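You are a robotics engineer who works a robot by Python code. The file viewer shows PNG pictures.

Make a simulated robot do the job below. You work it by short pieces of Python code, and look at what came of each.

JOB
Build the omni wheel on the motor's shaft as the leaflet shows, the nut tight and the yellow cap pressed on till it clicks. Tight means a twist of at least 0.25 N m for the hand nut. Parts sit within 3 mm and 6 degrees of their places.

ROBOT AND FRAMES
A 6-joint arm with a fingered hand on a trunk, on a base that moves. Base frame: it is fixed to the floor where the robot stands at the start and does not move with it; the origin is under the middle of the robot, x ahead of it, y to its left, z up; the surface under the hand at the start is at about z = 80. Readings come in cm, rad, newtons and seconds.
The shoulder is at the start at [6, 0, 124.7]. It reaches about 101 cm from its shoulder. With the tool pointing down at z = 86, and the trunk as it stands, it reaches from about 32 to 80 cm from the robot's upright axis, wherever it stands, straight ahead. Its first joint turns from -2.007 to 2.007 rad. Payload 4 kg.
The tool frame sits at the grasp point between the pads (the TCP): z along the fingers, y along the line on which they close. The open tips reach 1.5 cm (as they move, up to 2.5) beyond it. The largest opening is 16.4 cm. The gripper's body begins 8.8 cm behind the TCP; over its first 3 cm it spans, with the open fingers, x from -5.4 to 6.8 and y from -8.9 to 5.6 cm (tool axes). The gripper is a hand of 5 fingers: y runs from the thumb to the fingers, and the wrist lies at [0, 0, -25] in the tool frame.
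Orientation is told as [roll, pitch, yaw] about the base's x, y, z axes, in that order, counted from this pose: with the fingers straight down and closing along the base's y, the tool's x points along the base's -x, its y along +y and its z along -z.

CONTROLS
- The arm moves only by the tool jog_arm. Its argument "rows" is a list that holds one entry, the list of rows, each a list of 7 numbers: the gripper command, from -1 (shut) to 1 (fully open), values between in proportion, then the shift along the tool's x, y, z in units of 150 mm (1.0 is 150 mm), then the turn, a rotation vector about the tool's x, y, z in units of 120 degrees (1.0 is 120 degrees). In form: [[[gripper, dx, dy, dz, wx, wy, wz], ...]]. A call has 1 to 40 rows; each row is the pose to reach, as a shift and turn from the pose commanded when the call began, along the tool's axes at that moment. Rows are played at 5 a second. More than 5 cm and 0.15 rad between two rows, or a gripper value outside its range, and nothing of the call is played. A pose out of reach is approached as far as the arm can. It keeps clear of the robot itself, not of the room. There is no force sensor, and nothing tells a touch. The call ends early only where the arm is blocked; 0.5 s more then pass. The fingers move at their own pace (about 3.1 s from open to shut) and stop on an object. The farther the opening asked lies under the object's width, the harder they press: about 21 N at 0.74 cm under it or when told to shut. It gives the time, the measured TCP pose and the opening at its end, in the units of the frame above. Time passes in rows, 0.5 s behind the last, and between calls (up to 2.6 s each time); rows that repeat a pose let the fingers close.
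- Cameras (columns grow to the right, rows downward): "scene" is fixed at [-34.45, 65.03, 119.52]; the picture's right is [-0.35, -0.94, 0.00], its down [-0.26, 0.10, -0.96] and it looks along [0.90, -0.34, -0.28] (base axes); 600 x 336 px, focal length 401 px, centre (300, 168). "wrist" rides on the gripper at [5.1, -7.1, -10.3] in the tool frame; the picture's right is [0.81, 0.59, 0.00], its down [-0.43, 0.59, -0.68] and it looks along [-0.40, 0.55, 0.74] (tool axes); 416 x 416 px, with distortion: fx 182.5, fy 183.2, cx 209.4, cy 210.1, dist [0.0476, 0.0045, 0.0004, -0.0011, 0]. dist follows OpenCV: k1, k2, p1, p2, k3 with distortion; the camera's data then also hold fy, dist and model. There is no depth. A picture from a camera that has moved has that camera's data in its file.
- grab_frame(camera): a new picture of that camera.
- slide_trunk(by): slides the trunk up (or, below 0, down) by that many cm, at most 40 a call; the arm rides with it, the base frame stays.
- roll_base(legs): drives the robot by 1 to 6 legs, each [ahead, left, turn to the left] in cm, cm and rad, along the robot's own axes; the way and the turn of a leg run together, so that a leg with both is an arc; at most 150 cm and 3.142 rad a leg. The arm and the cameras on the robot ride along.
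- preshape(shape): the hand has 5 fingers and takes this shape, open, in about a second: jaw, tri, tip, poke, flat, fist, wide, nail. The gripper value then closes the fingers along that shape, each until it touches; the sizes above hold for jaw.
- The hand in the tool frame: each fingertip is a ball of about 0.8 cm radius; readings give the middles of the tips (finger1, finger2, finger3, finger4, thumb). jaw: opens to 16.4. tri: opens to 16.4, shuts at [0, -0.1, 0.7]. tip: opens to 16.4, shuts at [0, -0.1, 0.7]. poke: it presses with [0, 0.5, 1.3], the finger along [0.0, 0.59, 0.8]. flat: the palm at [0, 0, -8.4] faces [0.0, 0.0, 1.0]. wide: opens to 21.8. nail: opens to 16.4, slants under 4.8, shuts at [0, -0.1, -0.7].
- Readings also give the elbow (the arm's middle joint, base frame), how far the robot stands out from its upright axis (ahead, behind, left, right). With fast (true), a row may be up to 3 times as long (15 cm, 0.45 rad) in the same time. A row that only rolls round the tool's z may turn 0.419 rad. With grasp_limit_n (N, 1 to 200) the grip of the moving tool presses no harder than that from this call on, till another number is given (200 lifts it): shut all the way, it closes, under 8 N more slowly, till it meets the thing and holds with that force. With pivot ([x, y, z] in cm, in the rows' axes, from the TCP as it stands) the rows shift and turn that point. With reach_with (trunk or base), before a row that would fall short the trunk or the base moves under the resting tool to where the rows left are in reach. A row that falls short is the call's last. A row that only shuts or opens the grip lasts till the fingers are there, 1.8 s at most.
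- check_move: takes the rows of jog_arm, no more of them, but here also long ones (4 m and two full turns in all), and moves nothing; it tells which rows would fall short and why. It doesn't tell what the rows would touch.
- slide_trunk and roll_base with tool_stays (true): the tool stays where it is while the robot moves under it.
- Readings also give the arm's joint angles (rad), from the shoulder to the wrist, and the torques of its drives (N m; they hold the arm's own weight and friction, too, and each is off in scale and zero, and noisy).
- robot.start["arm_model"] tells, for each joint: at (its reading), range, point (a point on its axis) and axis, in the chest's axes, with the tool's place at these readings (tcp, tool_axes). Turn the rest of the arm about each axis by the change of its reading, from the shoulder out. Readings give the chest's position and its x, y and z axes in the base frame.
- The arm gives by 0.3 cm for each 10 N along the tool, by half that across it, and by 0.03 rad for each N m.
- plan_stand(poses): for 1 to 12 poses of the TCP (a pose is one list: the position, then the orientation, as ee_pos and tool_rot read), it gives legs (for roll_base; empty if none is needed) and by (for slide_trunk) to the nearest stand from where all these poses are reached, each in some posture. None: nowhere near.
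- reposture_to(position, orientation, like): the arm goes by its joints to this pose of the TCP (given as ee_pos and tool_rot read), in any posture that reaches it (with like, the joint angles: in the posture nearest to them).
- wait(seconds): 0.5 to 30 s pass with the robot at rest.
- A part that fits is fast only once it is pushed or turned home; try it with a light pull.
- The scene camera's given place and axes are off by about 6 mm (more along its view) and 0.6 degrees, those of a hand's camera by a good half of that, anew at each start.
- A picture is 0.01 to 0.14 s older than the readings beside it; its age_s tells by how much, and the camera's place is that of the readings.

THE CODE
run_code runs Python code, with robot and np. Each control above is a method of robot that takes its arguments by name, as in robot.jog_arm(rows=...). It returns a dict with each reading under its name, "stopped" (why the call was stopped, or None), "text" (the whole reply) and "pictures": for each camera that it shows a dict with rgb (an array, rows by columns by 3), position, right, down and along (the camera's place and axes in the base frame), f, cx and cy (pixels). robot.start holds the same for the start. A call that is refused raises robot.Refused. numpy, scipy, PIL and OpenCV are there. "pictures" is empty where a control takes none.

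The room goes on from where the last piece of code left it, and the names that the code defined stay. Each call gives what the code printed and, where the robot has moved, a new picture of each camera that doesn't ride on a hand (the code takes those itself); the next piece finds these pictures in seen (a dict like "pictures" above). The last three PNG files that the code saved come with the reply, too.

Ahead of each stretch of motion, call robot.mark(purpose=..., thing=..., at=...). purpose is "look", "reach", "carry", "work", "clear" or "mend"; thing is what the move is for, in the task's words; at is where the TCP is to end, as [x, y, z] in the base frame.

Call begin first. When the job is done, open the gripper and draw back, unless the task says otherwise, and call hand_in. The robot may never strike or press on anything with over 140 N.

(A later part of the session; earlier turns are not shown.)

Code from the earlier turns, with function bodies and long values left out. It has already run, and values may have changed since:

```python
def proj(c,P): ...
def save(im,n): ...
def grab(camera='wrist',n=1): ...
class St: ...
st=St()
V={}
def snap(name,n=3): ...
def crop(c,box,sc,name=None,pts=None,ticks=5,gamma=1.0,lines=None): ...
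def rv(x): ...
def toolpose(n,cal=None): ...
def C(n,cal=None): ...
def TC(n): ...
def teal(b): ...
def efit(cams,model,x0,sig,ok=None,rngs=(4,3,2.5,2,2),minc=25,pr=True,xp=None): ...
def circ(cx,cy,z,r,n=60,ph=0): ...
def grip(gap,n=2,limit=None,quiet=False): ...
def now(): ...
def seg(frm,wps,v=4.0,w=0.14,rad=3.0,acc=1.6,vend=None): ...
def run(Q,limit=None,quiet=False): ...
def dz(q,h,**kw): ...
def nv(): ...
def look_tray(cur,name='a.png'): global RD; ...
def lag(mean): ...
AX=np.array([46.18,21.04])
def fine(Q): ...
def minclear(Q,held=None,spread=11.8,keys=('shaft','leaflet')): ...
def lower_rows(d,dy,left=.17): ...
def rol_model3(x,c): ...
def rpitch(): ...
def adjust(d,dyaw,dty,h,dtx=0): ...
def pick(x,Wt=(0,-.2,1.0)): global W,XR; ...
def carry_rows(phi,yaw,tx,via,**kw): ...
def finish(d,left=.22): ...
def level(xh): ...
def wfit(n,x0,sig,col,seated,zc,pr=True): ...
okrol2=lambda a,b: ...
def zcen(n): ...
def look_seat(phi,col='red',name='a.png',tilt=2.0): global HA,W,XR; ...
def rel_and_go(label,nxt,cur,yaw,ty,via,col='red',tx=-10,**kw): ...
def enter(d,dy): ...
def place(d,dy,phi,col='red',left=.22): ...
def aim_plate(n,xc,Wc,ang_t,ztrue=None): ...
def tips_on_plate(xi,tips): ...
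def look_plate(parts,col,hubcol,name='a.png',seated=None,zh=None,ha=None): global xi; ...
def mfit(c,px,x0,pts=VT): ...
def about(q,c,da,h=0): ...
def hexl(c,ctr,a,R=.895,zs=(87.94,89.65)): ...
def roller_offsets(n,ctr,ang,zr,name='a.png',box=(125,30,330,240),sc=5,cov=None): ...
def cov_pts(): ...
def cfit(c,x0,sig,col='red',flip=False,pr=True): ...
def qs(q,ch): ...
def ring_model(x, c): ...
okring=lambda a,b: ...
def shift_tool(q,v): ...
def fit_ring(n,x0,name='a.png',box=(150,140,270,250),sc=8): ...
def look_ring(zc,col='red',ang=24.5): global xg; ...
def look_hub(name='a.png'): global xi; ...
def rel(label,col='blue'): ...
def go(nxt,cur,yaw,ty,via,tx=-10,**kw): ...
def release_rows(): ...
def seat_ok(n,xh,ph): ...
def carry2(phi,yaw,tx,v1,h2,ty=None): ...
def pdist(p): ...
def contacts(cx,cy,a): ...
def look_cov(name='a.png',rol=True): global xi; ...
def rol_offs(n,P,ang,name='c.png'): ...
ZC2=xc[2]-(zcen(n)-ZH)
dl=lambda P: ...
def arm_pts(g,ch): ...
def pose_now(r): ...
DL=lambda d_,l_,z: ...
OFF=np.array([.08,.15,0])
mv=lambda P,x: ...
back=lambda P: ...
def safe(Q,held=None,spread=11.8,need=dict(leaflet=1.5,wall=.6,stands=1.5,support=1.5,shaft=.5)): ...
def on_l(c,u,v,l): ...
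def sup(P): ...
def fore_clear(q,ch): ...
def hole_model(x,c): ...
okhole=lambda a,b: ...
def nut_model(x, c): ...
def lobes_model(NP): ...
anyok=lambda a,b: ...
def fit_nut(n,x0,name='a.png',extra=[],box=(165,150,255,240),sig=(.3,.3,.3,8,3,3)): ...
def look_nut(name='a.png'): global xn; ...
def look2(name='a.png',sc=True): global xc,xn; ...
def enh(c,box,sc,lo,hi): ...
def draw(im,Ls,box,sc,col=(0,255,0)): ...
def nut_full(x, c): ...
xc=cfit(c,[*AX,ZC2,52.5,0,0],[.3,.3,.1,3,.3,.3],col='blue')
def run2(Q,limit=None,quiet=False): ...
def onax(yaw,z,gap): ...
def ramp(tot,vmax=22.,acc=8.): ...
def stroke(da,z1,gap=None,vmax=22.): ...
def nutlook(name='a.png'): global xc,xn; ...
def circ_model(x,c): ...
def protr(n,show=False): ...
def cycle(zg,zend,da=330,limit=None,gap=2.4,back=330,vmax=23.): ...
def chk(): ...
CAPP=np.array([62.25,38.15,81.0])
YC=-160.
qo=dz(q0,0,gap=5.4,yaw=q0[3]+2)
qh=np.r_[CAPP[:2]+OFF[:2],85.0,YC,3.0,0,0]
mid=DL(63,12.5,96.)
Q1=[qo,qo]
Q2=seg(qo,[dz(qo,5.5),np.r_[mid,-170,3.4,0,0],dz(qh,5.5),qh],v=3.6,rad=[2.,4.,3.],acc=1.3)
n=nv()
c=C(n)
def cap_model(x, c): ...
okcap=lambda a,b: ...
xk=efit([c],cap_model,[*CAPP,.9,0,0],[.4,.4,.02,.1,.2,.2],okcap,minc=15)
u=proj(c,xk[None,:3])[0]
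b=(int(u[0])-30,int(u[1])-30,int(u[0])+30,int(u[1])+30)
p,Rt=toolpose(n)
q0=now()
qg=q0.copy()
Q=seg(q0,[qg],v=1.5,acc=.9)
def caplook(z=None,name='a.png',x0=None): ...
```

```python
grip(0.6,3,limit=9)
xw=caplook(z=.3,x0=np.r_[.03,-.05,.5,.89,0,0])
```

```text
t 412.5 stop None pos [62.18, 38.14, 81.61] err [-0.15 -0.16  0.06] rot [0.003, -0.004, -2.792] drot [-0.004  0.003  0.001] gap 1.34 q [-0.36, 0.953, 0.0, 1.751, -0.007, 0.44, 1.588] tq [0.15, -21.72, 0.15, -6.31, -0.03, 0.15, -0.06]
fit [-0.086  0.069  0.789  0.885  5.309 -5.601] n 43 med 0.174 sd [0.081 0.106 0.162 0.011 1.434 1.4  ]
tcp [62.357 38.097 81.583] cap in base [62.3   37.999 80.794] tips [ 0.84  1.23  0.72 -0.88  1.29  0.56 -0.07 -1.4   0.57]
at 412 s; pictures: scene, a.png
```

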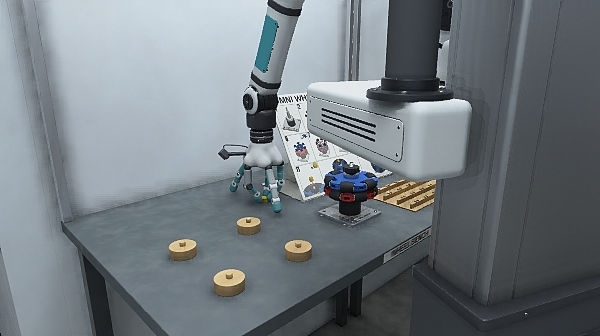

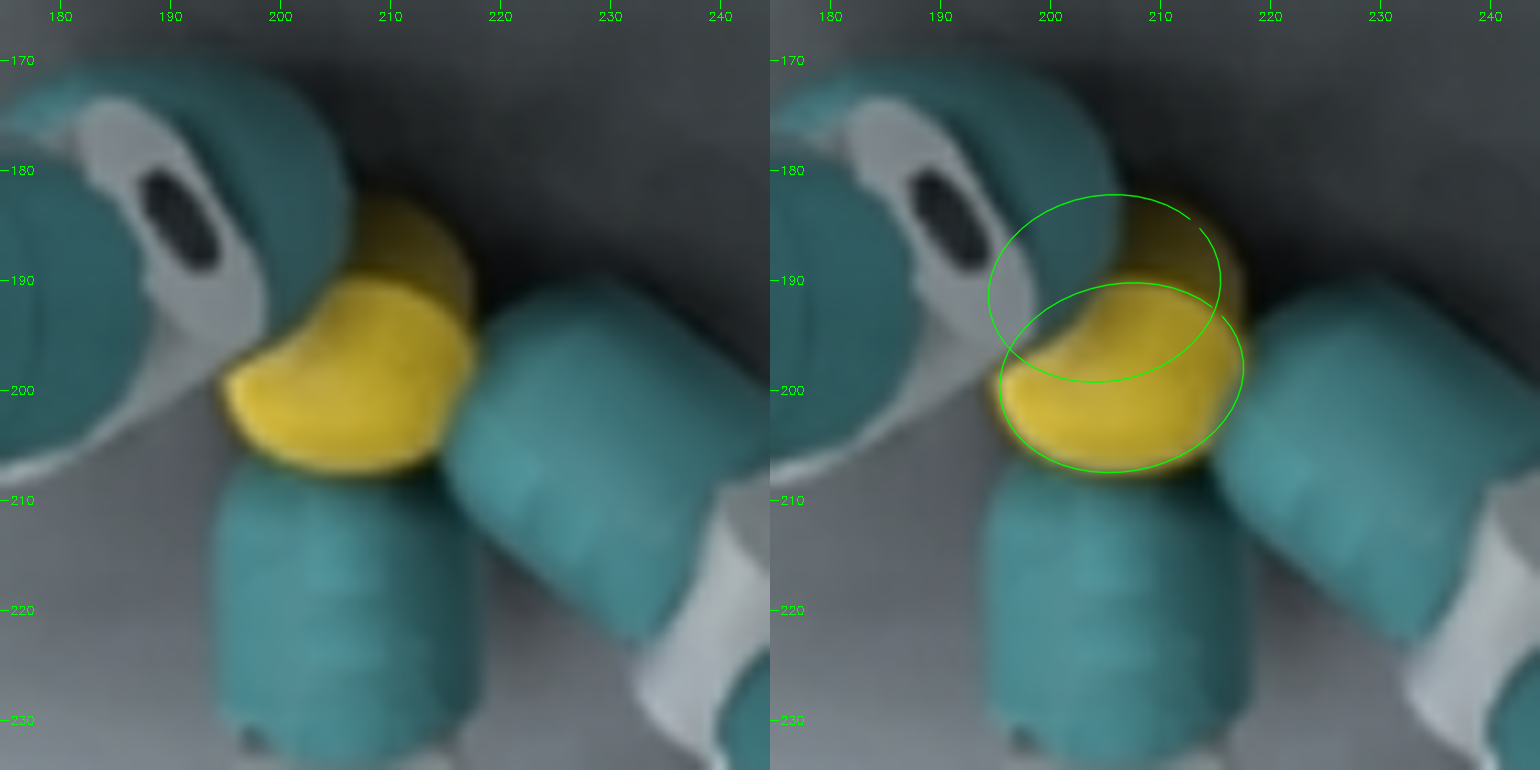

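```python
okcap2=lambda a,b:(a[:,0]>a[:,2]+30)&(a[:,0]>b[:,0]+15)&~teal(a)
def cap_vis(x,c):
    P,N,T=cap_model(x,c); a=np.arange(0,360,7.5)
    s1=((a>=300)&(a<=360))|(a<=8)|((a>=95)&(a<=200))
    R=rv(np.radians([x[4],x[5],0])); s2=(a>=315)|(a<=10)
    return np.r_[P[s1],P[s2]+1.05*R[:,2]],np.r_[N[s1],N[s2]],np.r_[T[s1],T[s2]]
def caphand(x0,sig,name='a.png',extra=None,n=None):
    if n is None: n=nv(); snap(n,6)
    tc=TC(n); p,Rt=toolpose(n)
    x=efit([tc],cap_vis,x0,sig,lambda a,b:(a[:,0]>a[:,2]+8)&(a[:,0]>b[:,0]+5),minc=8,rngs=(2.5,2,1.6,1.6))
    b=(175,165,245,235); P=cap_model(x,tc)[0]
    save(np.hstack([crop(tc,b,11,None,ticks=10,gamma=.7),crop(tc,b,11,None,ticks=10,gamma=.7,pts=proj(tc,cap_vis(x,tc)[0]),lines=(extra(n) if extra else []))]),name)
    print('tcp',p,'cap in base',p+Rt@x[:3],'tips',np.array(st.r['fingertips'])[[1,2,4]].ravel()); return x,n
xw0,_=caphand([.03,-.05,.58,.888,0,0],[.3,.3,.02,.005,.2,.2],'b.png',n=[k for k in V if k[0]=='w' and k!='wh'][-1])
q0=now()
robot.mark(purpose='carry',thing='yellow cap',at=[46.25,21.2,96.0])
run([dz(q0,.5),dz(q0,1.3),dz(q0,2.1)])
xw,_=caphand(xw0,[.3,.3,.05,.005,2,2])
```

```text
fit [ 0.003 -0.081  0.585  0.886  0.023 -0.053] n 32 med 0.11 sd [0.012 0.019 0.02  0.004 0.199 0.202]
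tcp [62.357 38.097 81.583] cap in base [62.333 38.172 80.997] tips [ 0.84  1.23  0.72 -0.88  1.29  0.56 -0.07 -1.4   0.57]
t 413.6 stop None pos [62.3, 38.26, 83.71] err [-0.03 -0.04  0.06] rot [0.003, -0.004, -2.792] drot [-0.004  0.003  0.001] gap 1.35 q [-0.361, 0.902, 0.0, 1.772, -0.005, 0.469, 1.588] tq [0.12, -21.51, 0.1, -6.66, -0.13, -0.04, -0.02]
fit [-0.001 -0.058  0.594  0.885  1.851 -0.288] n 32 med 0.056 sd [0.022 0.031 0.043 0.004 1.127 0.765]
tcp [62.619 38.14  83.749] cap in base [62.598 38.191 83.154] tips [ 0.84  1.23  0.72 -0.8   1.19  0.6  -0.07 -1.4   0.57]
at 414 s; pictures: scene, b.png, a.png
```

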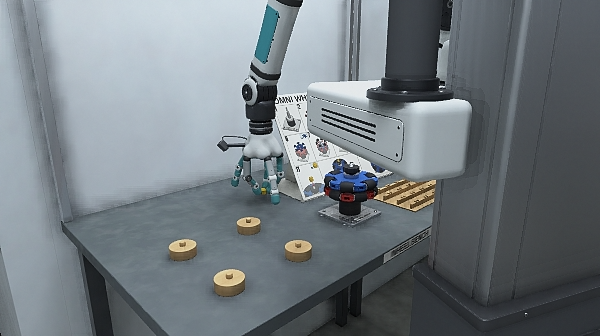

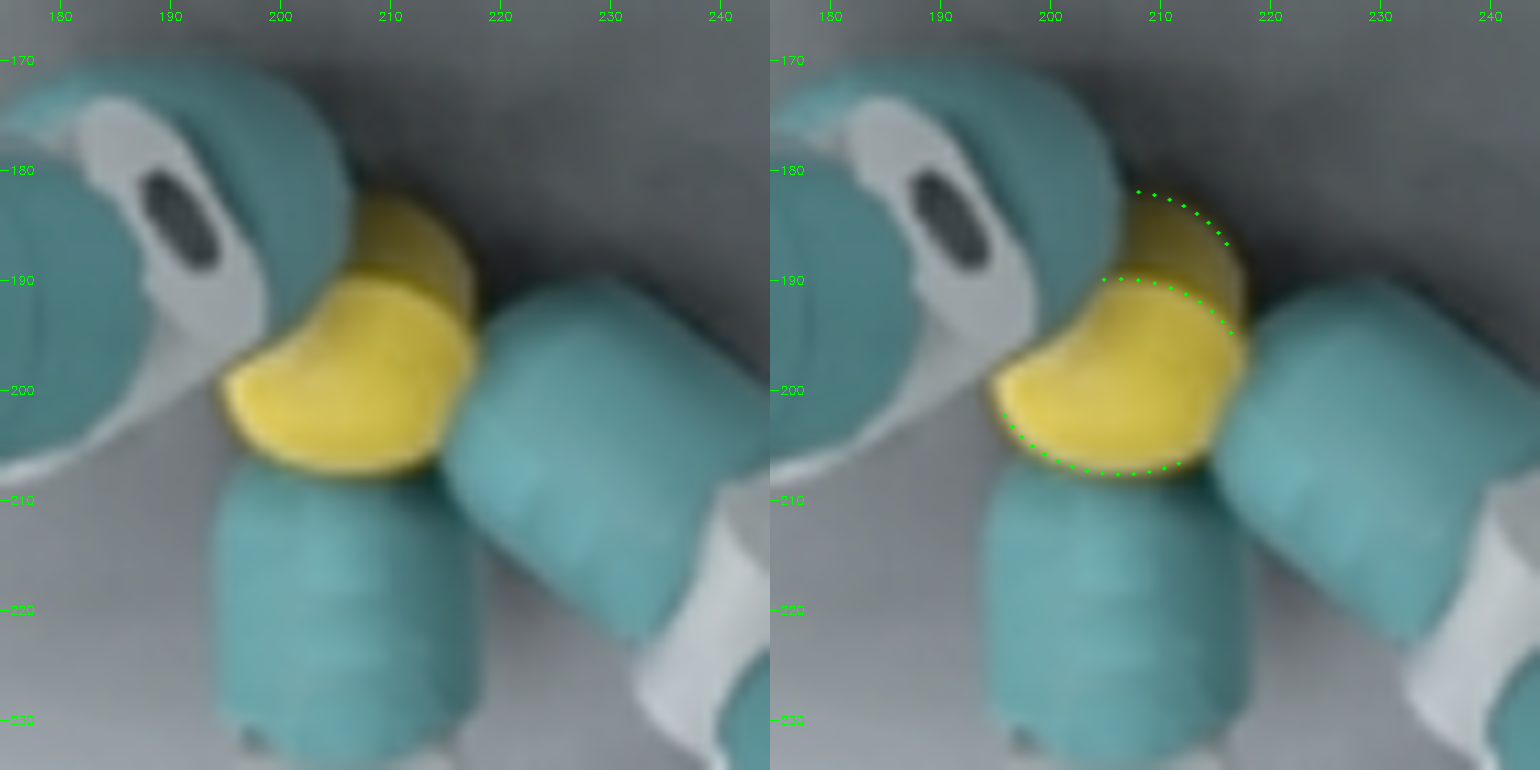

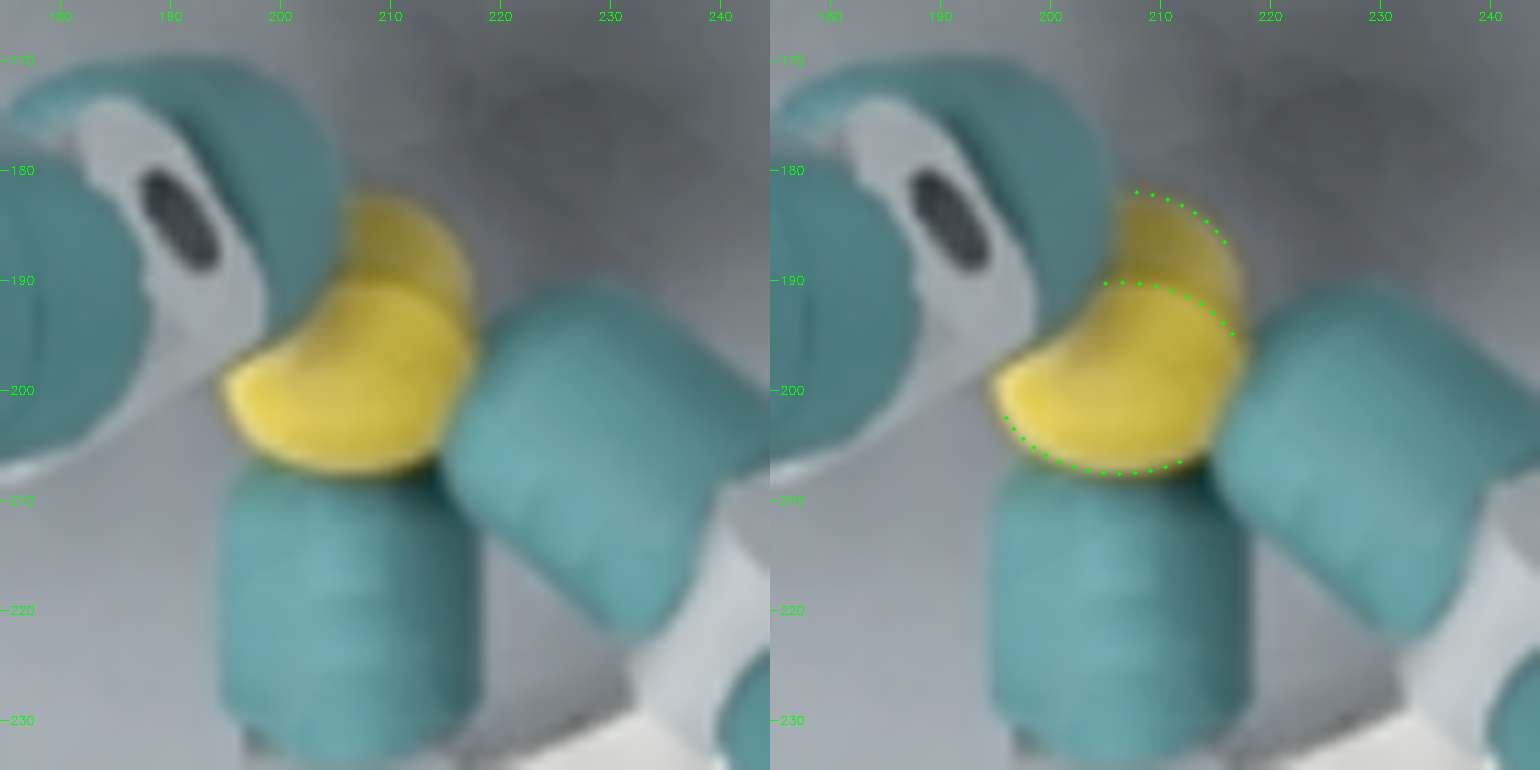

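```python
q0=now(); WG=np.array([0,-.07,0]); AC=np.array([46.21,21.2])
qt=onax(-208.,95.55,.6)
held=np.array([[0,-.07,1.1,1.0]])
Q=seg(q0,[dz(q0,5.),np.r_[DL(63,12.5,96.),-170,.6,0,0],dz(qt,2.6),qt],v=3.4,rad=[3.,4.,2.],acc=1.2,vend=.9)
safe(list(Q),held,need=dict(leaflet=1.5,wall=.6,stands=1.5,support=1.5,shaft=.3)); print(np.round(Q,1))
robot.mark(purpose='carry',thing='yellow cap',at=[float(v) for v in qt[:3]])
run(Q)
def tipc(n):
    global xc
    c=C(n); xc=cfit(c,[*AX,ZC2,52.5,0,0],[.3,.3,.1,3,.3,.3],col='blue'); p,Rt=toolpose(n)
    print('tip in tool',Rt.T@(np.r_[xc[:2],xc[2]+3.67]-p),'TCP over cover %.2f'%(p[2]-xc[2]))
    return [proj(c,circ(*xc[:2],xc[2]+3.67,.39)),proj(c,circ(*xc[:2],xc[2]+2.6,.52))]
xw,n=caphand(xw,[.3,.3,.02,.005,2,2],extra=tipc)
V['s']=grab('scene',6); crop(V['s'],(330,142,372,182),22,'b.png',gamma=.7)
```

```text
14 {'leaflet': 1.81, 'wall': 11.51, 'stands': 5.38, 'support': 10.66, 'shaft': 0.3} forearm 6.9
[[  62.3   38.3   84.4 -160.     0.6    0.     0. ]
 [  62.3   38.3   86.3 -160.     0.6    0.     0. ]
 [  61.4   38.    89.1 -161.     0.6    0.     0. ]
 [  59.2   37.4   91.2 -163.5    0.6    0.     0. ]
 [  56.8   36.7   93.2 -166.1    0.6    0.     0. ]
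 [  54.5   35.7   95.  -169.6    0.6    0.     0. ]
 [  52.5   33.7   96.2 -175.4    0.6    0.     0. ]
 [  51.    30.9   96.7 -182.5    0.6    0.     0. ]
 [  49.6   28.2   97.1 -189.8    0.6    0.     0. ]
 [  48.3   25.4   97.5 -197.     0.6    0.     0. ]
 [  47.    22.8   97.9 -203.8    0.6    0.     0. ]
 [  46.2   21.2   97.2 -207.9    0.6    0.     0. ]
 [  46.2   21.1   96.  -208.     0.6    0.     0. ]
 [  46.2   21.1   95.6 -208.     0.6    0.     0. ]]
t 416.8 stop None pos [46.02, 21.13, 95.56] err [-0.157 -0.008  0.01 ] rot [0.004, 0.004, 2.646] drot [-0.005 -0.002 -0.007] gap 1.35 q [-0.04, 0.298, 0.0, 2.473, -0.014, 0.368, 2.119] tq [-0.13, -12.57, 0.12, -5.83, -0.19, -0.07, 0.01]
fit [ 0.038 -0.036  0.593  0.887  2.986 -2.105] n 25 med 0.092 sd [0.022 0.023 0.02  0.005 1.419 1.651]
cfit [46.247 21.122 89.609 52.283  0.305 -0.03  -0.299] n 100 med 0.12 sd [0.012 0.008 0.029 0.091 0.232 0.228]
tip in tool [-0.007 -0.111  2.386] TCP over cover 6.06
tcp [46.202 21.037 95.665] cap in base [46.252 21.047 95.072] tips [ 0.84  1.23  0.72 -0.8   1.19  0.6  -0.07 -1.4   0.57]
at 417 s; pictures: scene, a.png, b.png
```

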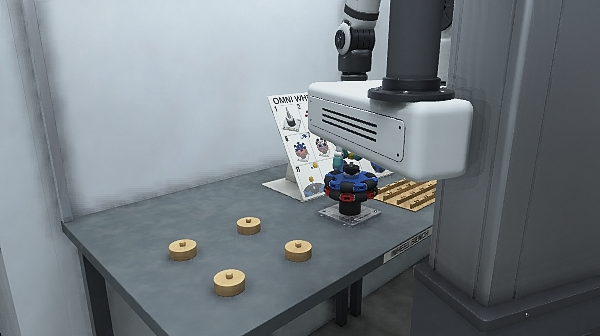

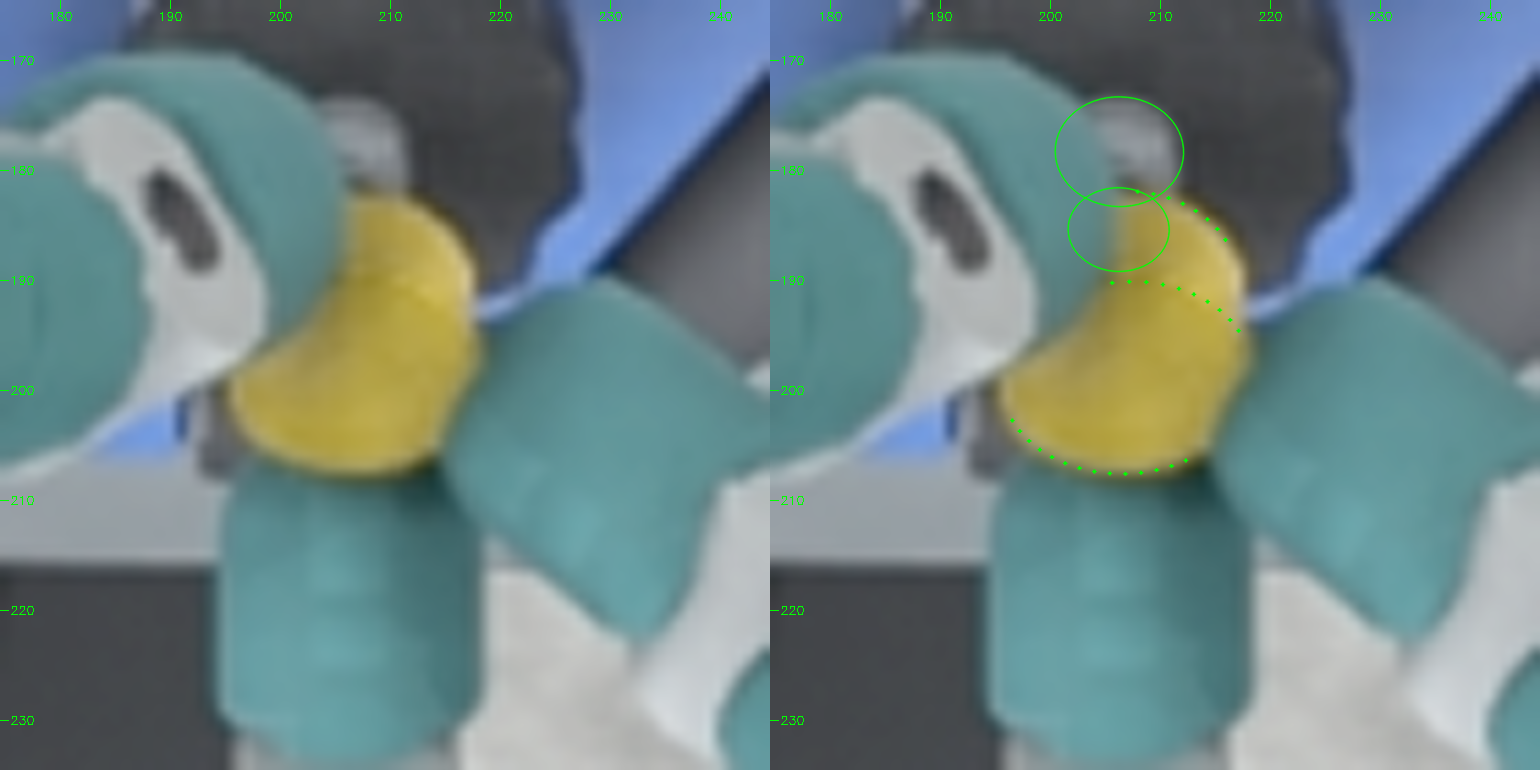

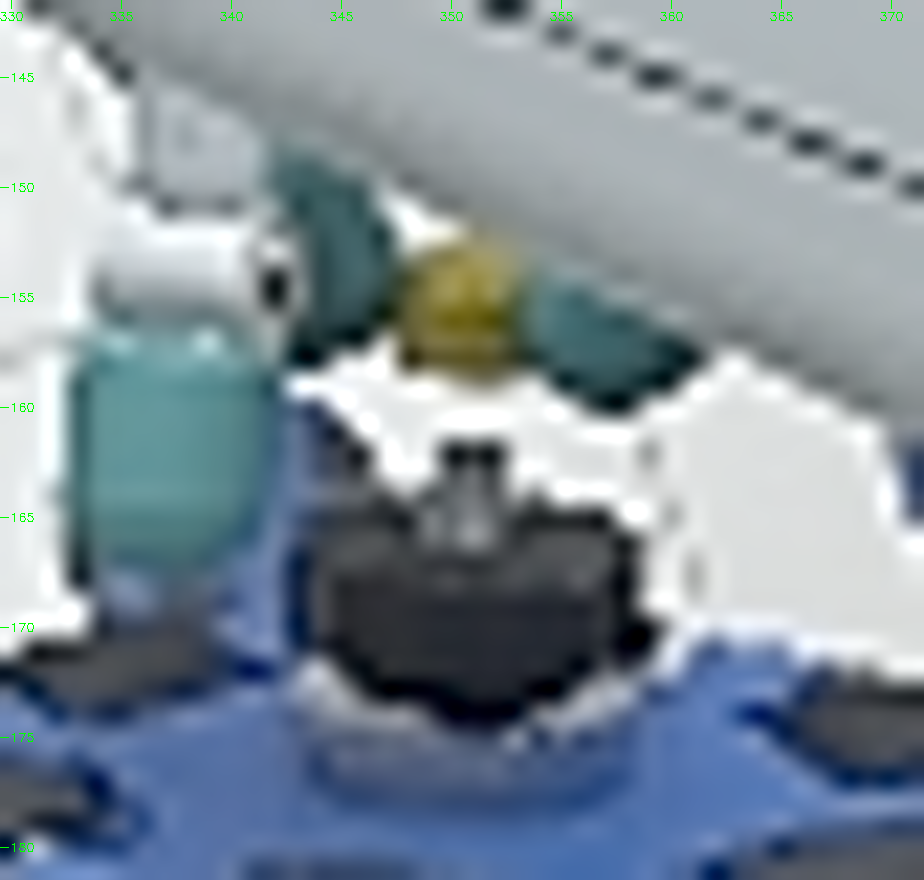

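```python
q0=now(); q1=shift_tool(q0,[-.04,0,0])
robot.mark(purpose='carry',thing='yellow cap',at=[float(v) for v in dz(q1,-1.35)[:3]])
run([dz(q1,-.35),dz(q1,-.75),dz(q1,-1.1),dz(q1,-1.35)])
def capchk(sig=(.3,.3,.02,.005,2,2)):
    global xw
    xw,n=caphand(xw,sig,extra=tipc)
    V['s']=grab('scene',6); crop(V['s'],(330,142,372,182),22,'b.png',gamma=.7); return n
capchk()
```

```text
t 418.1 stop None pos [46.08, 21.12, 94.39] err [-0.062 -0.037  0.19 ] rot [0.004, 0.004, 2.648] drot [-0.005 -0.002 -0.005] gap 1.4 q [-0.04, 0.342, 0.0, 2.47, -0.017, 0.33, 2.121] tq [0.65, -12.43, 0.19, -6.17, -0.1, -0.08, -0.05]
fit [ 0.021 -0.063  0.589  0.89   3.004 -1.574] n 32 med 0.099 sd [0.015 0.02  0.02  0.005 1.175 0.897]
cfit [46.177 20.975 89.517 52.369  0.061 -0.032 -0.236] n 89 med 0.14 sd [0.011 0.008 0.026 0.088 0.189 0.229]
tip in tool [ 0.034 -0.096  1.138] TCP over cover 4.81
tcp [46.102 20.915 94.325] cap in base [46.15  20.956 93.736] tips [ 0.85  1.22  0.54 -0.8   1.19  0.6  -0.07 -1.4   0.57]
at 418 s; pictures: scene, a.png, b.png
```

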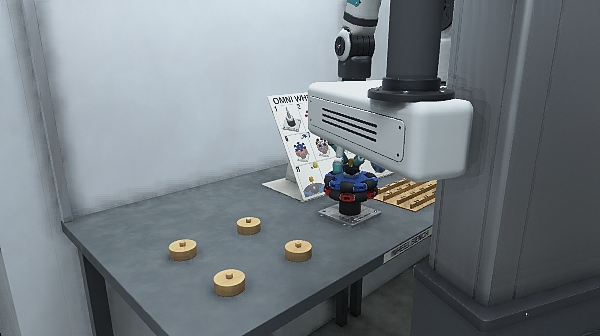

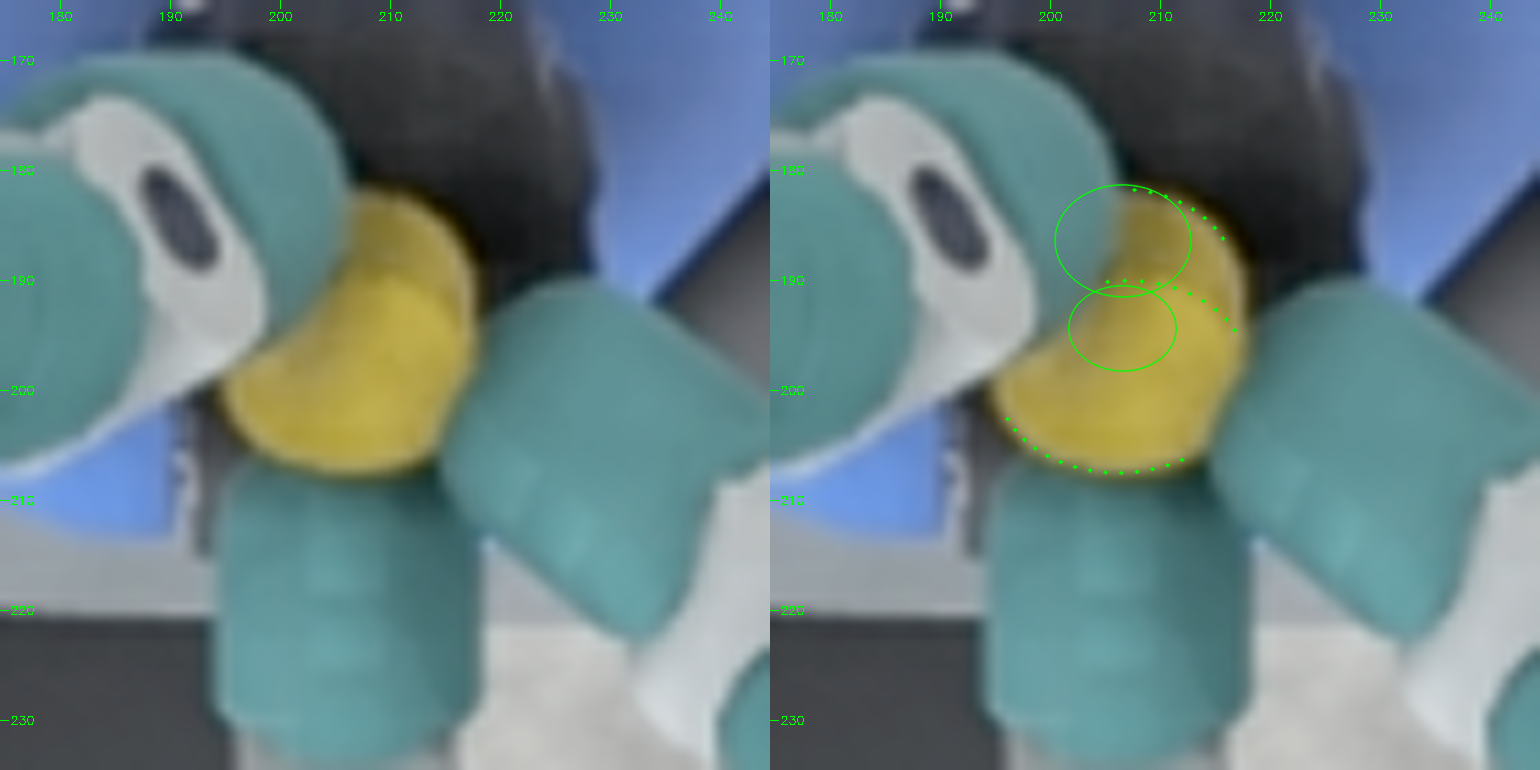

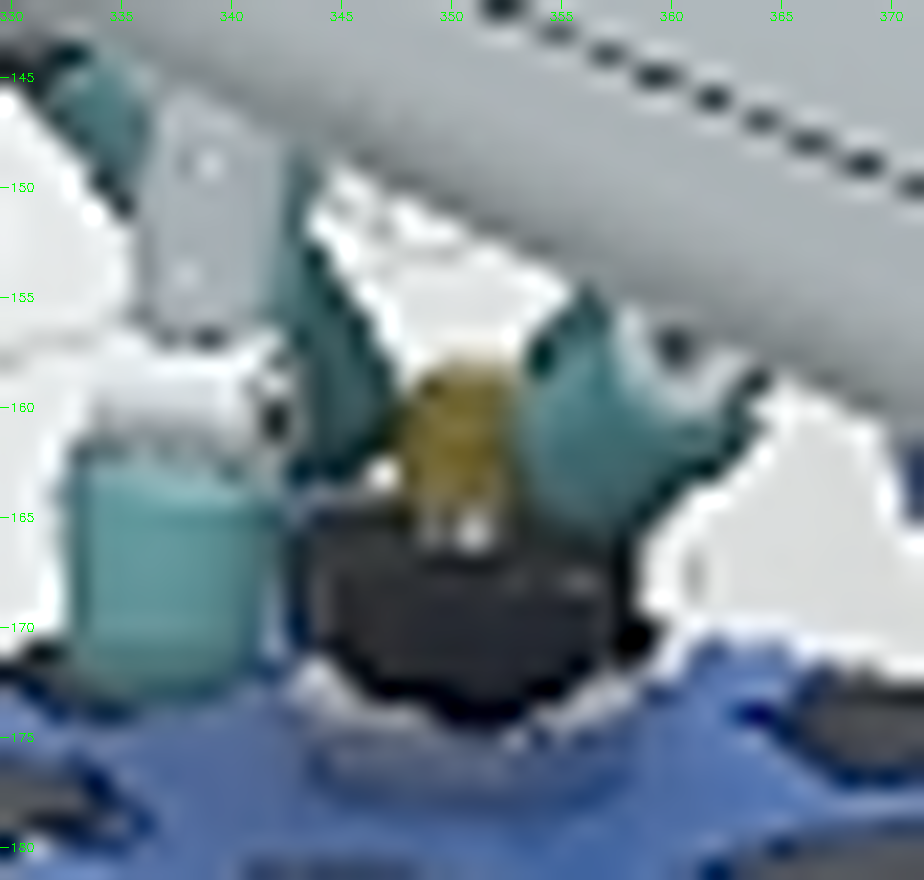

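```python
q0=now()
robot.mark(purpose='work',thing='yellow cap',at=[float(v) for v in dz(q0,-.75)[:3]])
run([dz(q0,-.1,gap=.3),dz(q0,-.3,gap=.3),dz(q0,-.55,gap=.3),dz(q0,-.75,gap=.3)],limit=20)
capchk((.3,.3,.3,.005,2,2))
```

```text
t 419.0 stop None pos [46.24, 21.22, 94.13] err [0.098 0.063 0.68 ] rot [0.004, 0.006, 2.648] drot [-0.006 -0.003 -0.005] gap 1.5 q [-0.04, 0.356, 0.0, 2.464, -0.016, 0.319, 2.121] tq [0.45, -10.13, 0.17, -5.74, -0.11, -0.65, -0.08]
fit [-0.005 -0.053  0.409  0.892  3.073 -2.803] n 32 med 0.133 sd [0.041 0.056 0.083 0.005 1.19  0.893]
cfit [46.184 21.058 89.651 52.278 -0.032 -0.025 -0.252] n 91 med 0.14 sd [0.012 0.008 0.027 0.088 0.188 0.242]
tip in tool [ 0.018 -0.079  0.751] TCP over cover 4.42
tcp [46.13  21.003 94.072] cap in base [46.151 21.049 93.663] tips [ 0.83  1.27  0.59 -0.97  1.16  0.6   0.05 -1.34  0.59]
at 419 s; pictures: scene, a.png, b.png
```

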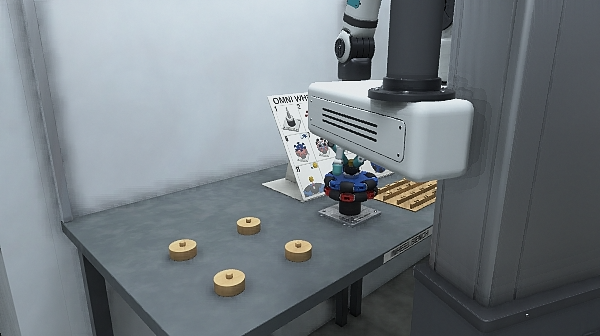

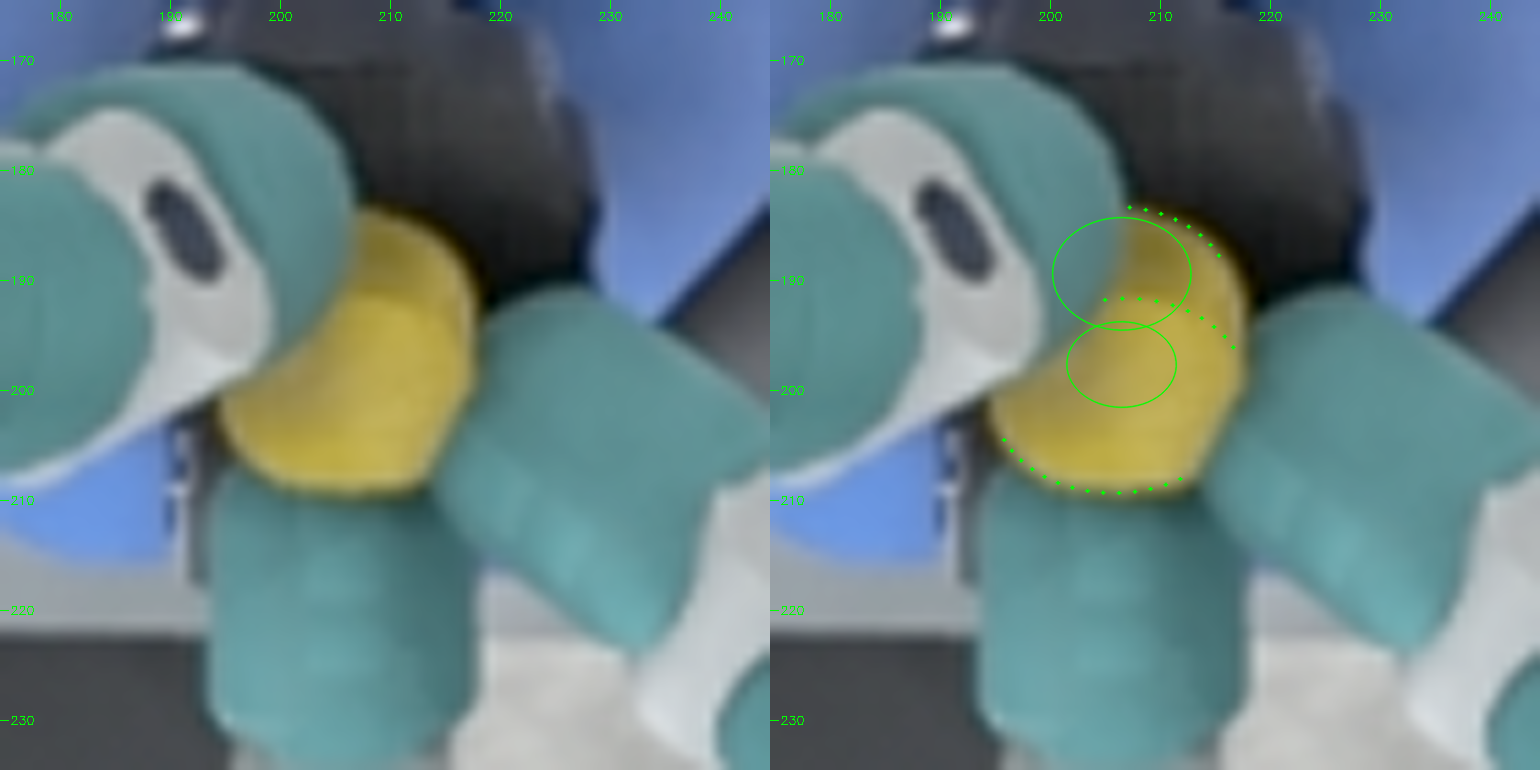

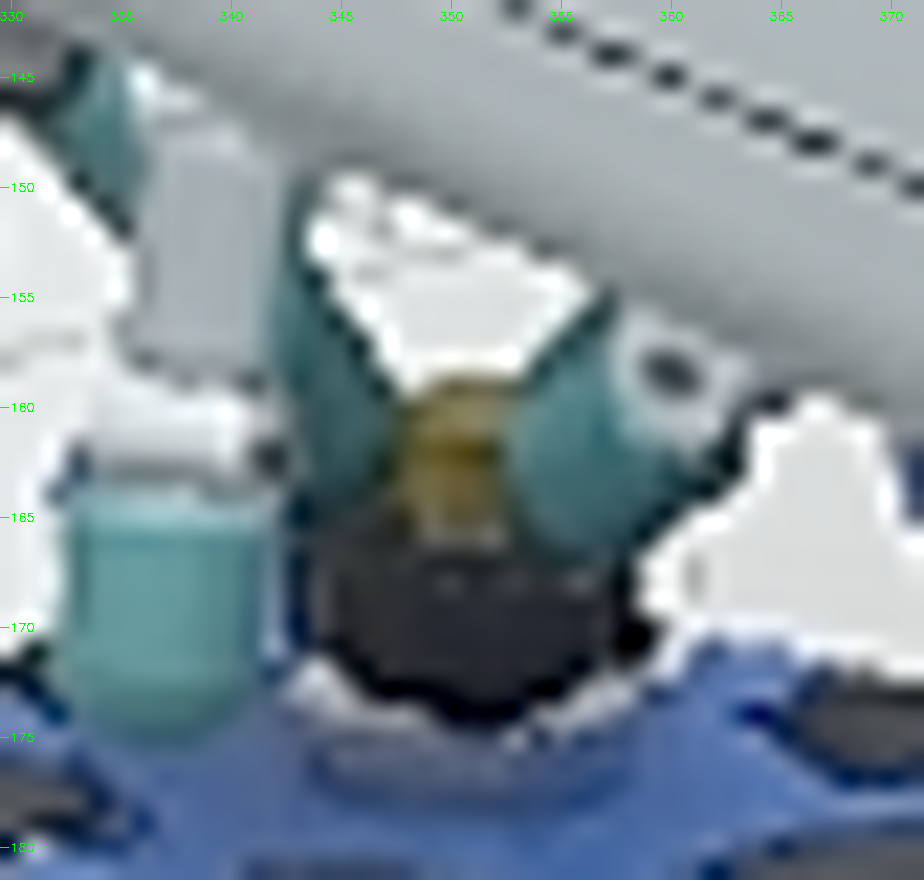

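```python
def caph(n):
    # cap top height over the cover, taking it to sit on the shaft's axis
    c=C(n); tc=TC(n); p,Rt=toolpose(n); xc_=cfit(c,[*AX,ZC2,52.5,0,0],[.3,.3,.1,3,.3,.3],col='blue',pr=False)
    x=efit([tc],cap_vis,[*xw[:3],.89,0,0],[.3,.3,.05,.003,.3,.3],lambda a,b:(a[:,0]>a[:,2]+8)&(a[:,0]>b[:,0]+5),minc=8,rngs=(2.5,2,1.6,1.6),pr=False)
    ray=p+Rt@x[:3]-c['pos']; s=((xc_[:2]-c['pos'][:2])@ray[:2])/(ray[:2]@ray[:2]); return c['pos'][2]+s*ray[2]-xc_[2]
ks=[k for k in V if k[0]=='w' and k!='wh']; print([round(caph(k),3) for k in ks[-2:]]); Vs1=V['s']
q0=now()
run([dz(q0,-.2,gap=0.),dz(q0,-.4,gap=0.),dz(q0,-.55,gap=0.)],limit=200)
n=capchk((.3,.3,.3,.005,2,2)); print(caph(n))
```

```text
[np.float64(4.242), np.float64(4.042)]
t 420.0 stop None pos [46.09, 21.09, 93.71] err [-0.052 -0.067  0.81 ] rot [0.002, 0.006, 2.647] drot [-0.005 -0.004 -0.006] gap 1.68 q [-0.04, 0.365, 0.0, 2.466, -0.017, 0.305, 2.119] tq [1.69, -7.93, 0.18, -3.6, -0.19, -0.66, -0.02]
fit [ 0.051 -0.048  0.095  0.893  2.36  -2.937] n 32 med 0.089 sd [0.039 0.055 0.078 0.005 1.102 0.842]
cfit [46.209 20.976 89.667 52.359  0.103  0.002 -0.269] n 89 med 0.13 sd [0.012 0.009 0.027 0.086 0.196 0.238]
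tip in tool [ 0.062 -0.109  0.432] TCP over cover 4.10
tcp [46.1   20.912 93.769] cap in base [46.168 20.93  93.674] tips [ 0.71  1.13  0.49 -0.78  1.1   0.4   0.   -1.28  0.5 ]
4.06820783789685
at 420 s; pictures: scene, a.png, b.png
```

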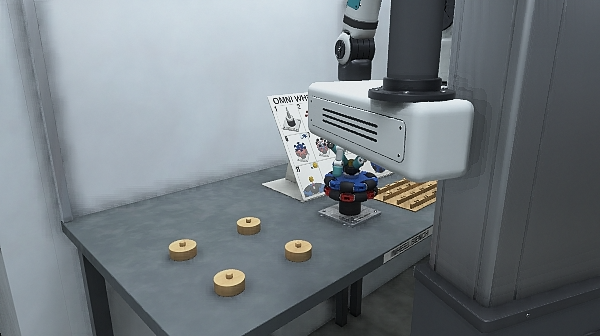

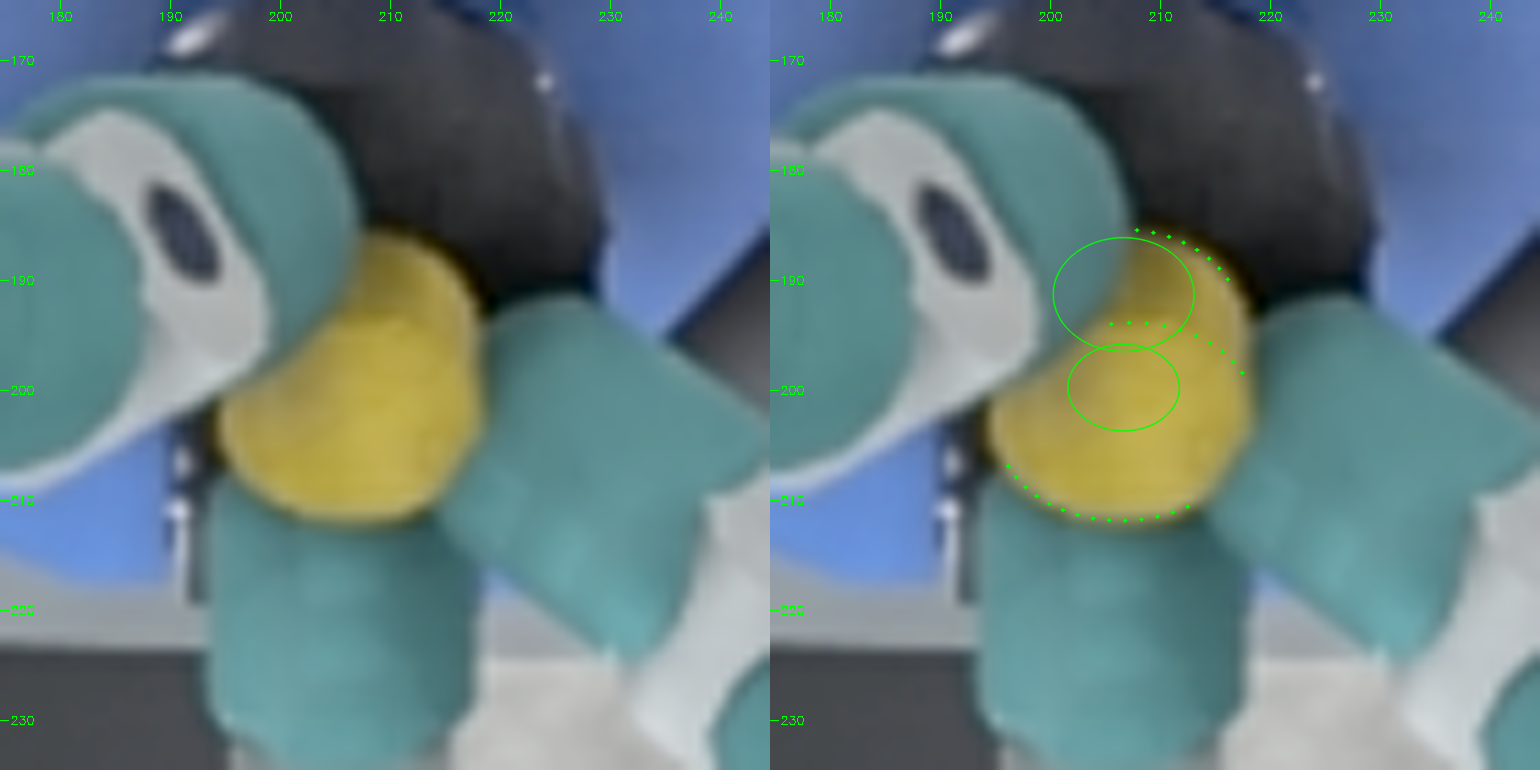

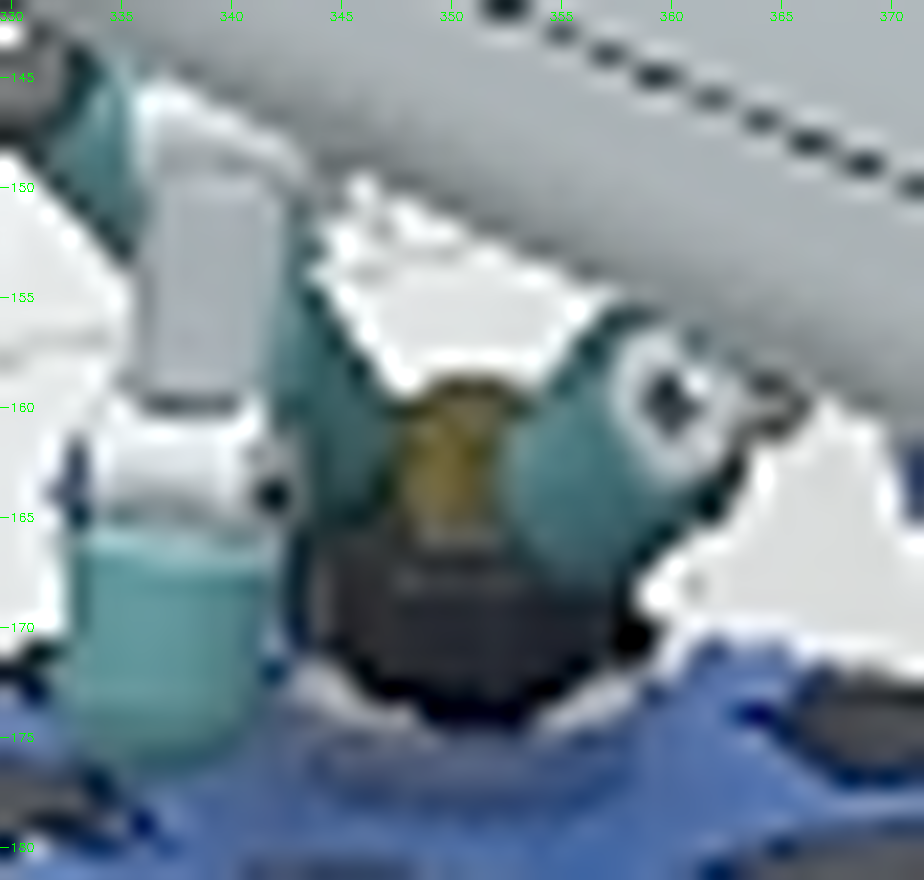

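```python
q0=now(); print(q0)
robot.mark(purpose='work',thing='yellow cap',at=[float(v) for v in dz(q0,1.5)[:3]])
run([dz(q0,.3,gap=.6),dz(q0,.6,gap=.6),dz(q0,.75,gap=.6),dz(q0,1.0,gap=.6),dz(q0,1.25,gap=.6),dz(q0,1.5,gap=.6)],limit=5)
xw[2]=.6
n=capchk((.3,.3,.3,.005,2,2)); print(caph(n))
```

```text
[  46.142   21.157   92.9   -208.       0.       0.       0.   ]
t 421.7 stop None pos [46.16, 21.2, 94.64] err [0.018 0.043 0.24 ] rot [0.005, 0.007, 2.648] drot [-0.008 -0.004 -0.005] gap 1.45 q [-0.04, 0.333, 0.0, 2.47, -0.016, 0.337, 2.119] tq [0.33, -13.16, 0.17, -6.4, -0.16, -0.09, -0.04]
fit [ 0.018 -0.053  0.959  0.894  3.587 -4.863] n 29 med 0.204 sd [0.049 0.064 0.095 0.005 1.802 1.943]
cfit [46.295 20.982 89.786 52.4    0.048  0.029 -0.247] n 91 med 0.13 sd [0.012 0.008 0.027 0.087 0.186 0.231]
tip in tool [-0.014 -0.088  1.333] TCP over cover 5.00
tcp [46.266 20.909 94.789] cap in base [46.307 20.939 93.829] tips [ 0.83  1.18  0.6  -0.94  1.16  0.57 -0.11 -1.39  0.62]
4.0449305609920145
at 422 s; pictures: scene, a.png, b.png
```

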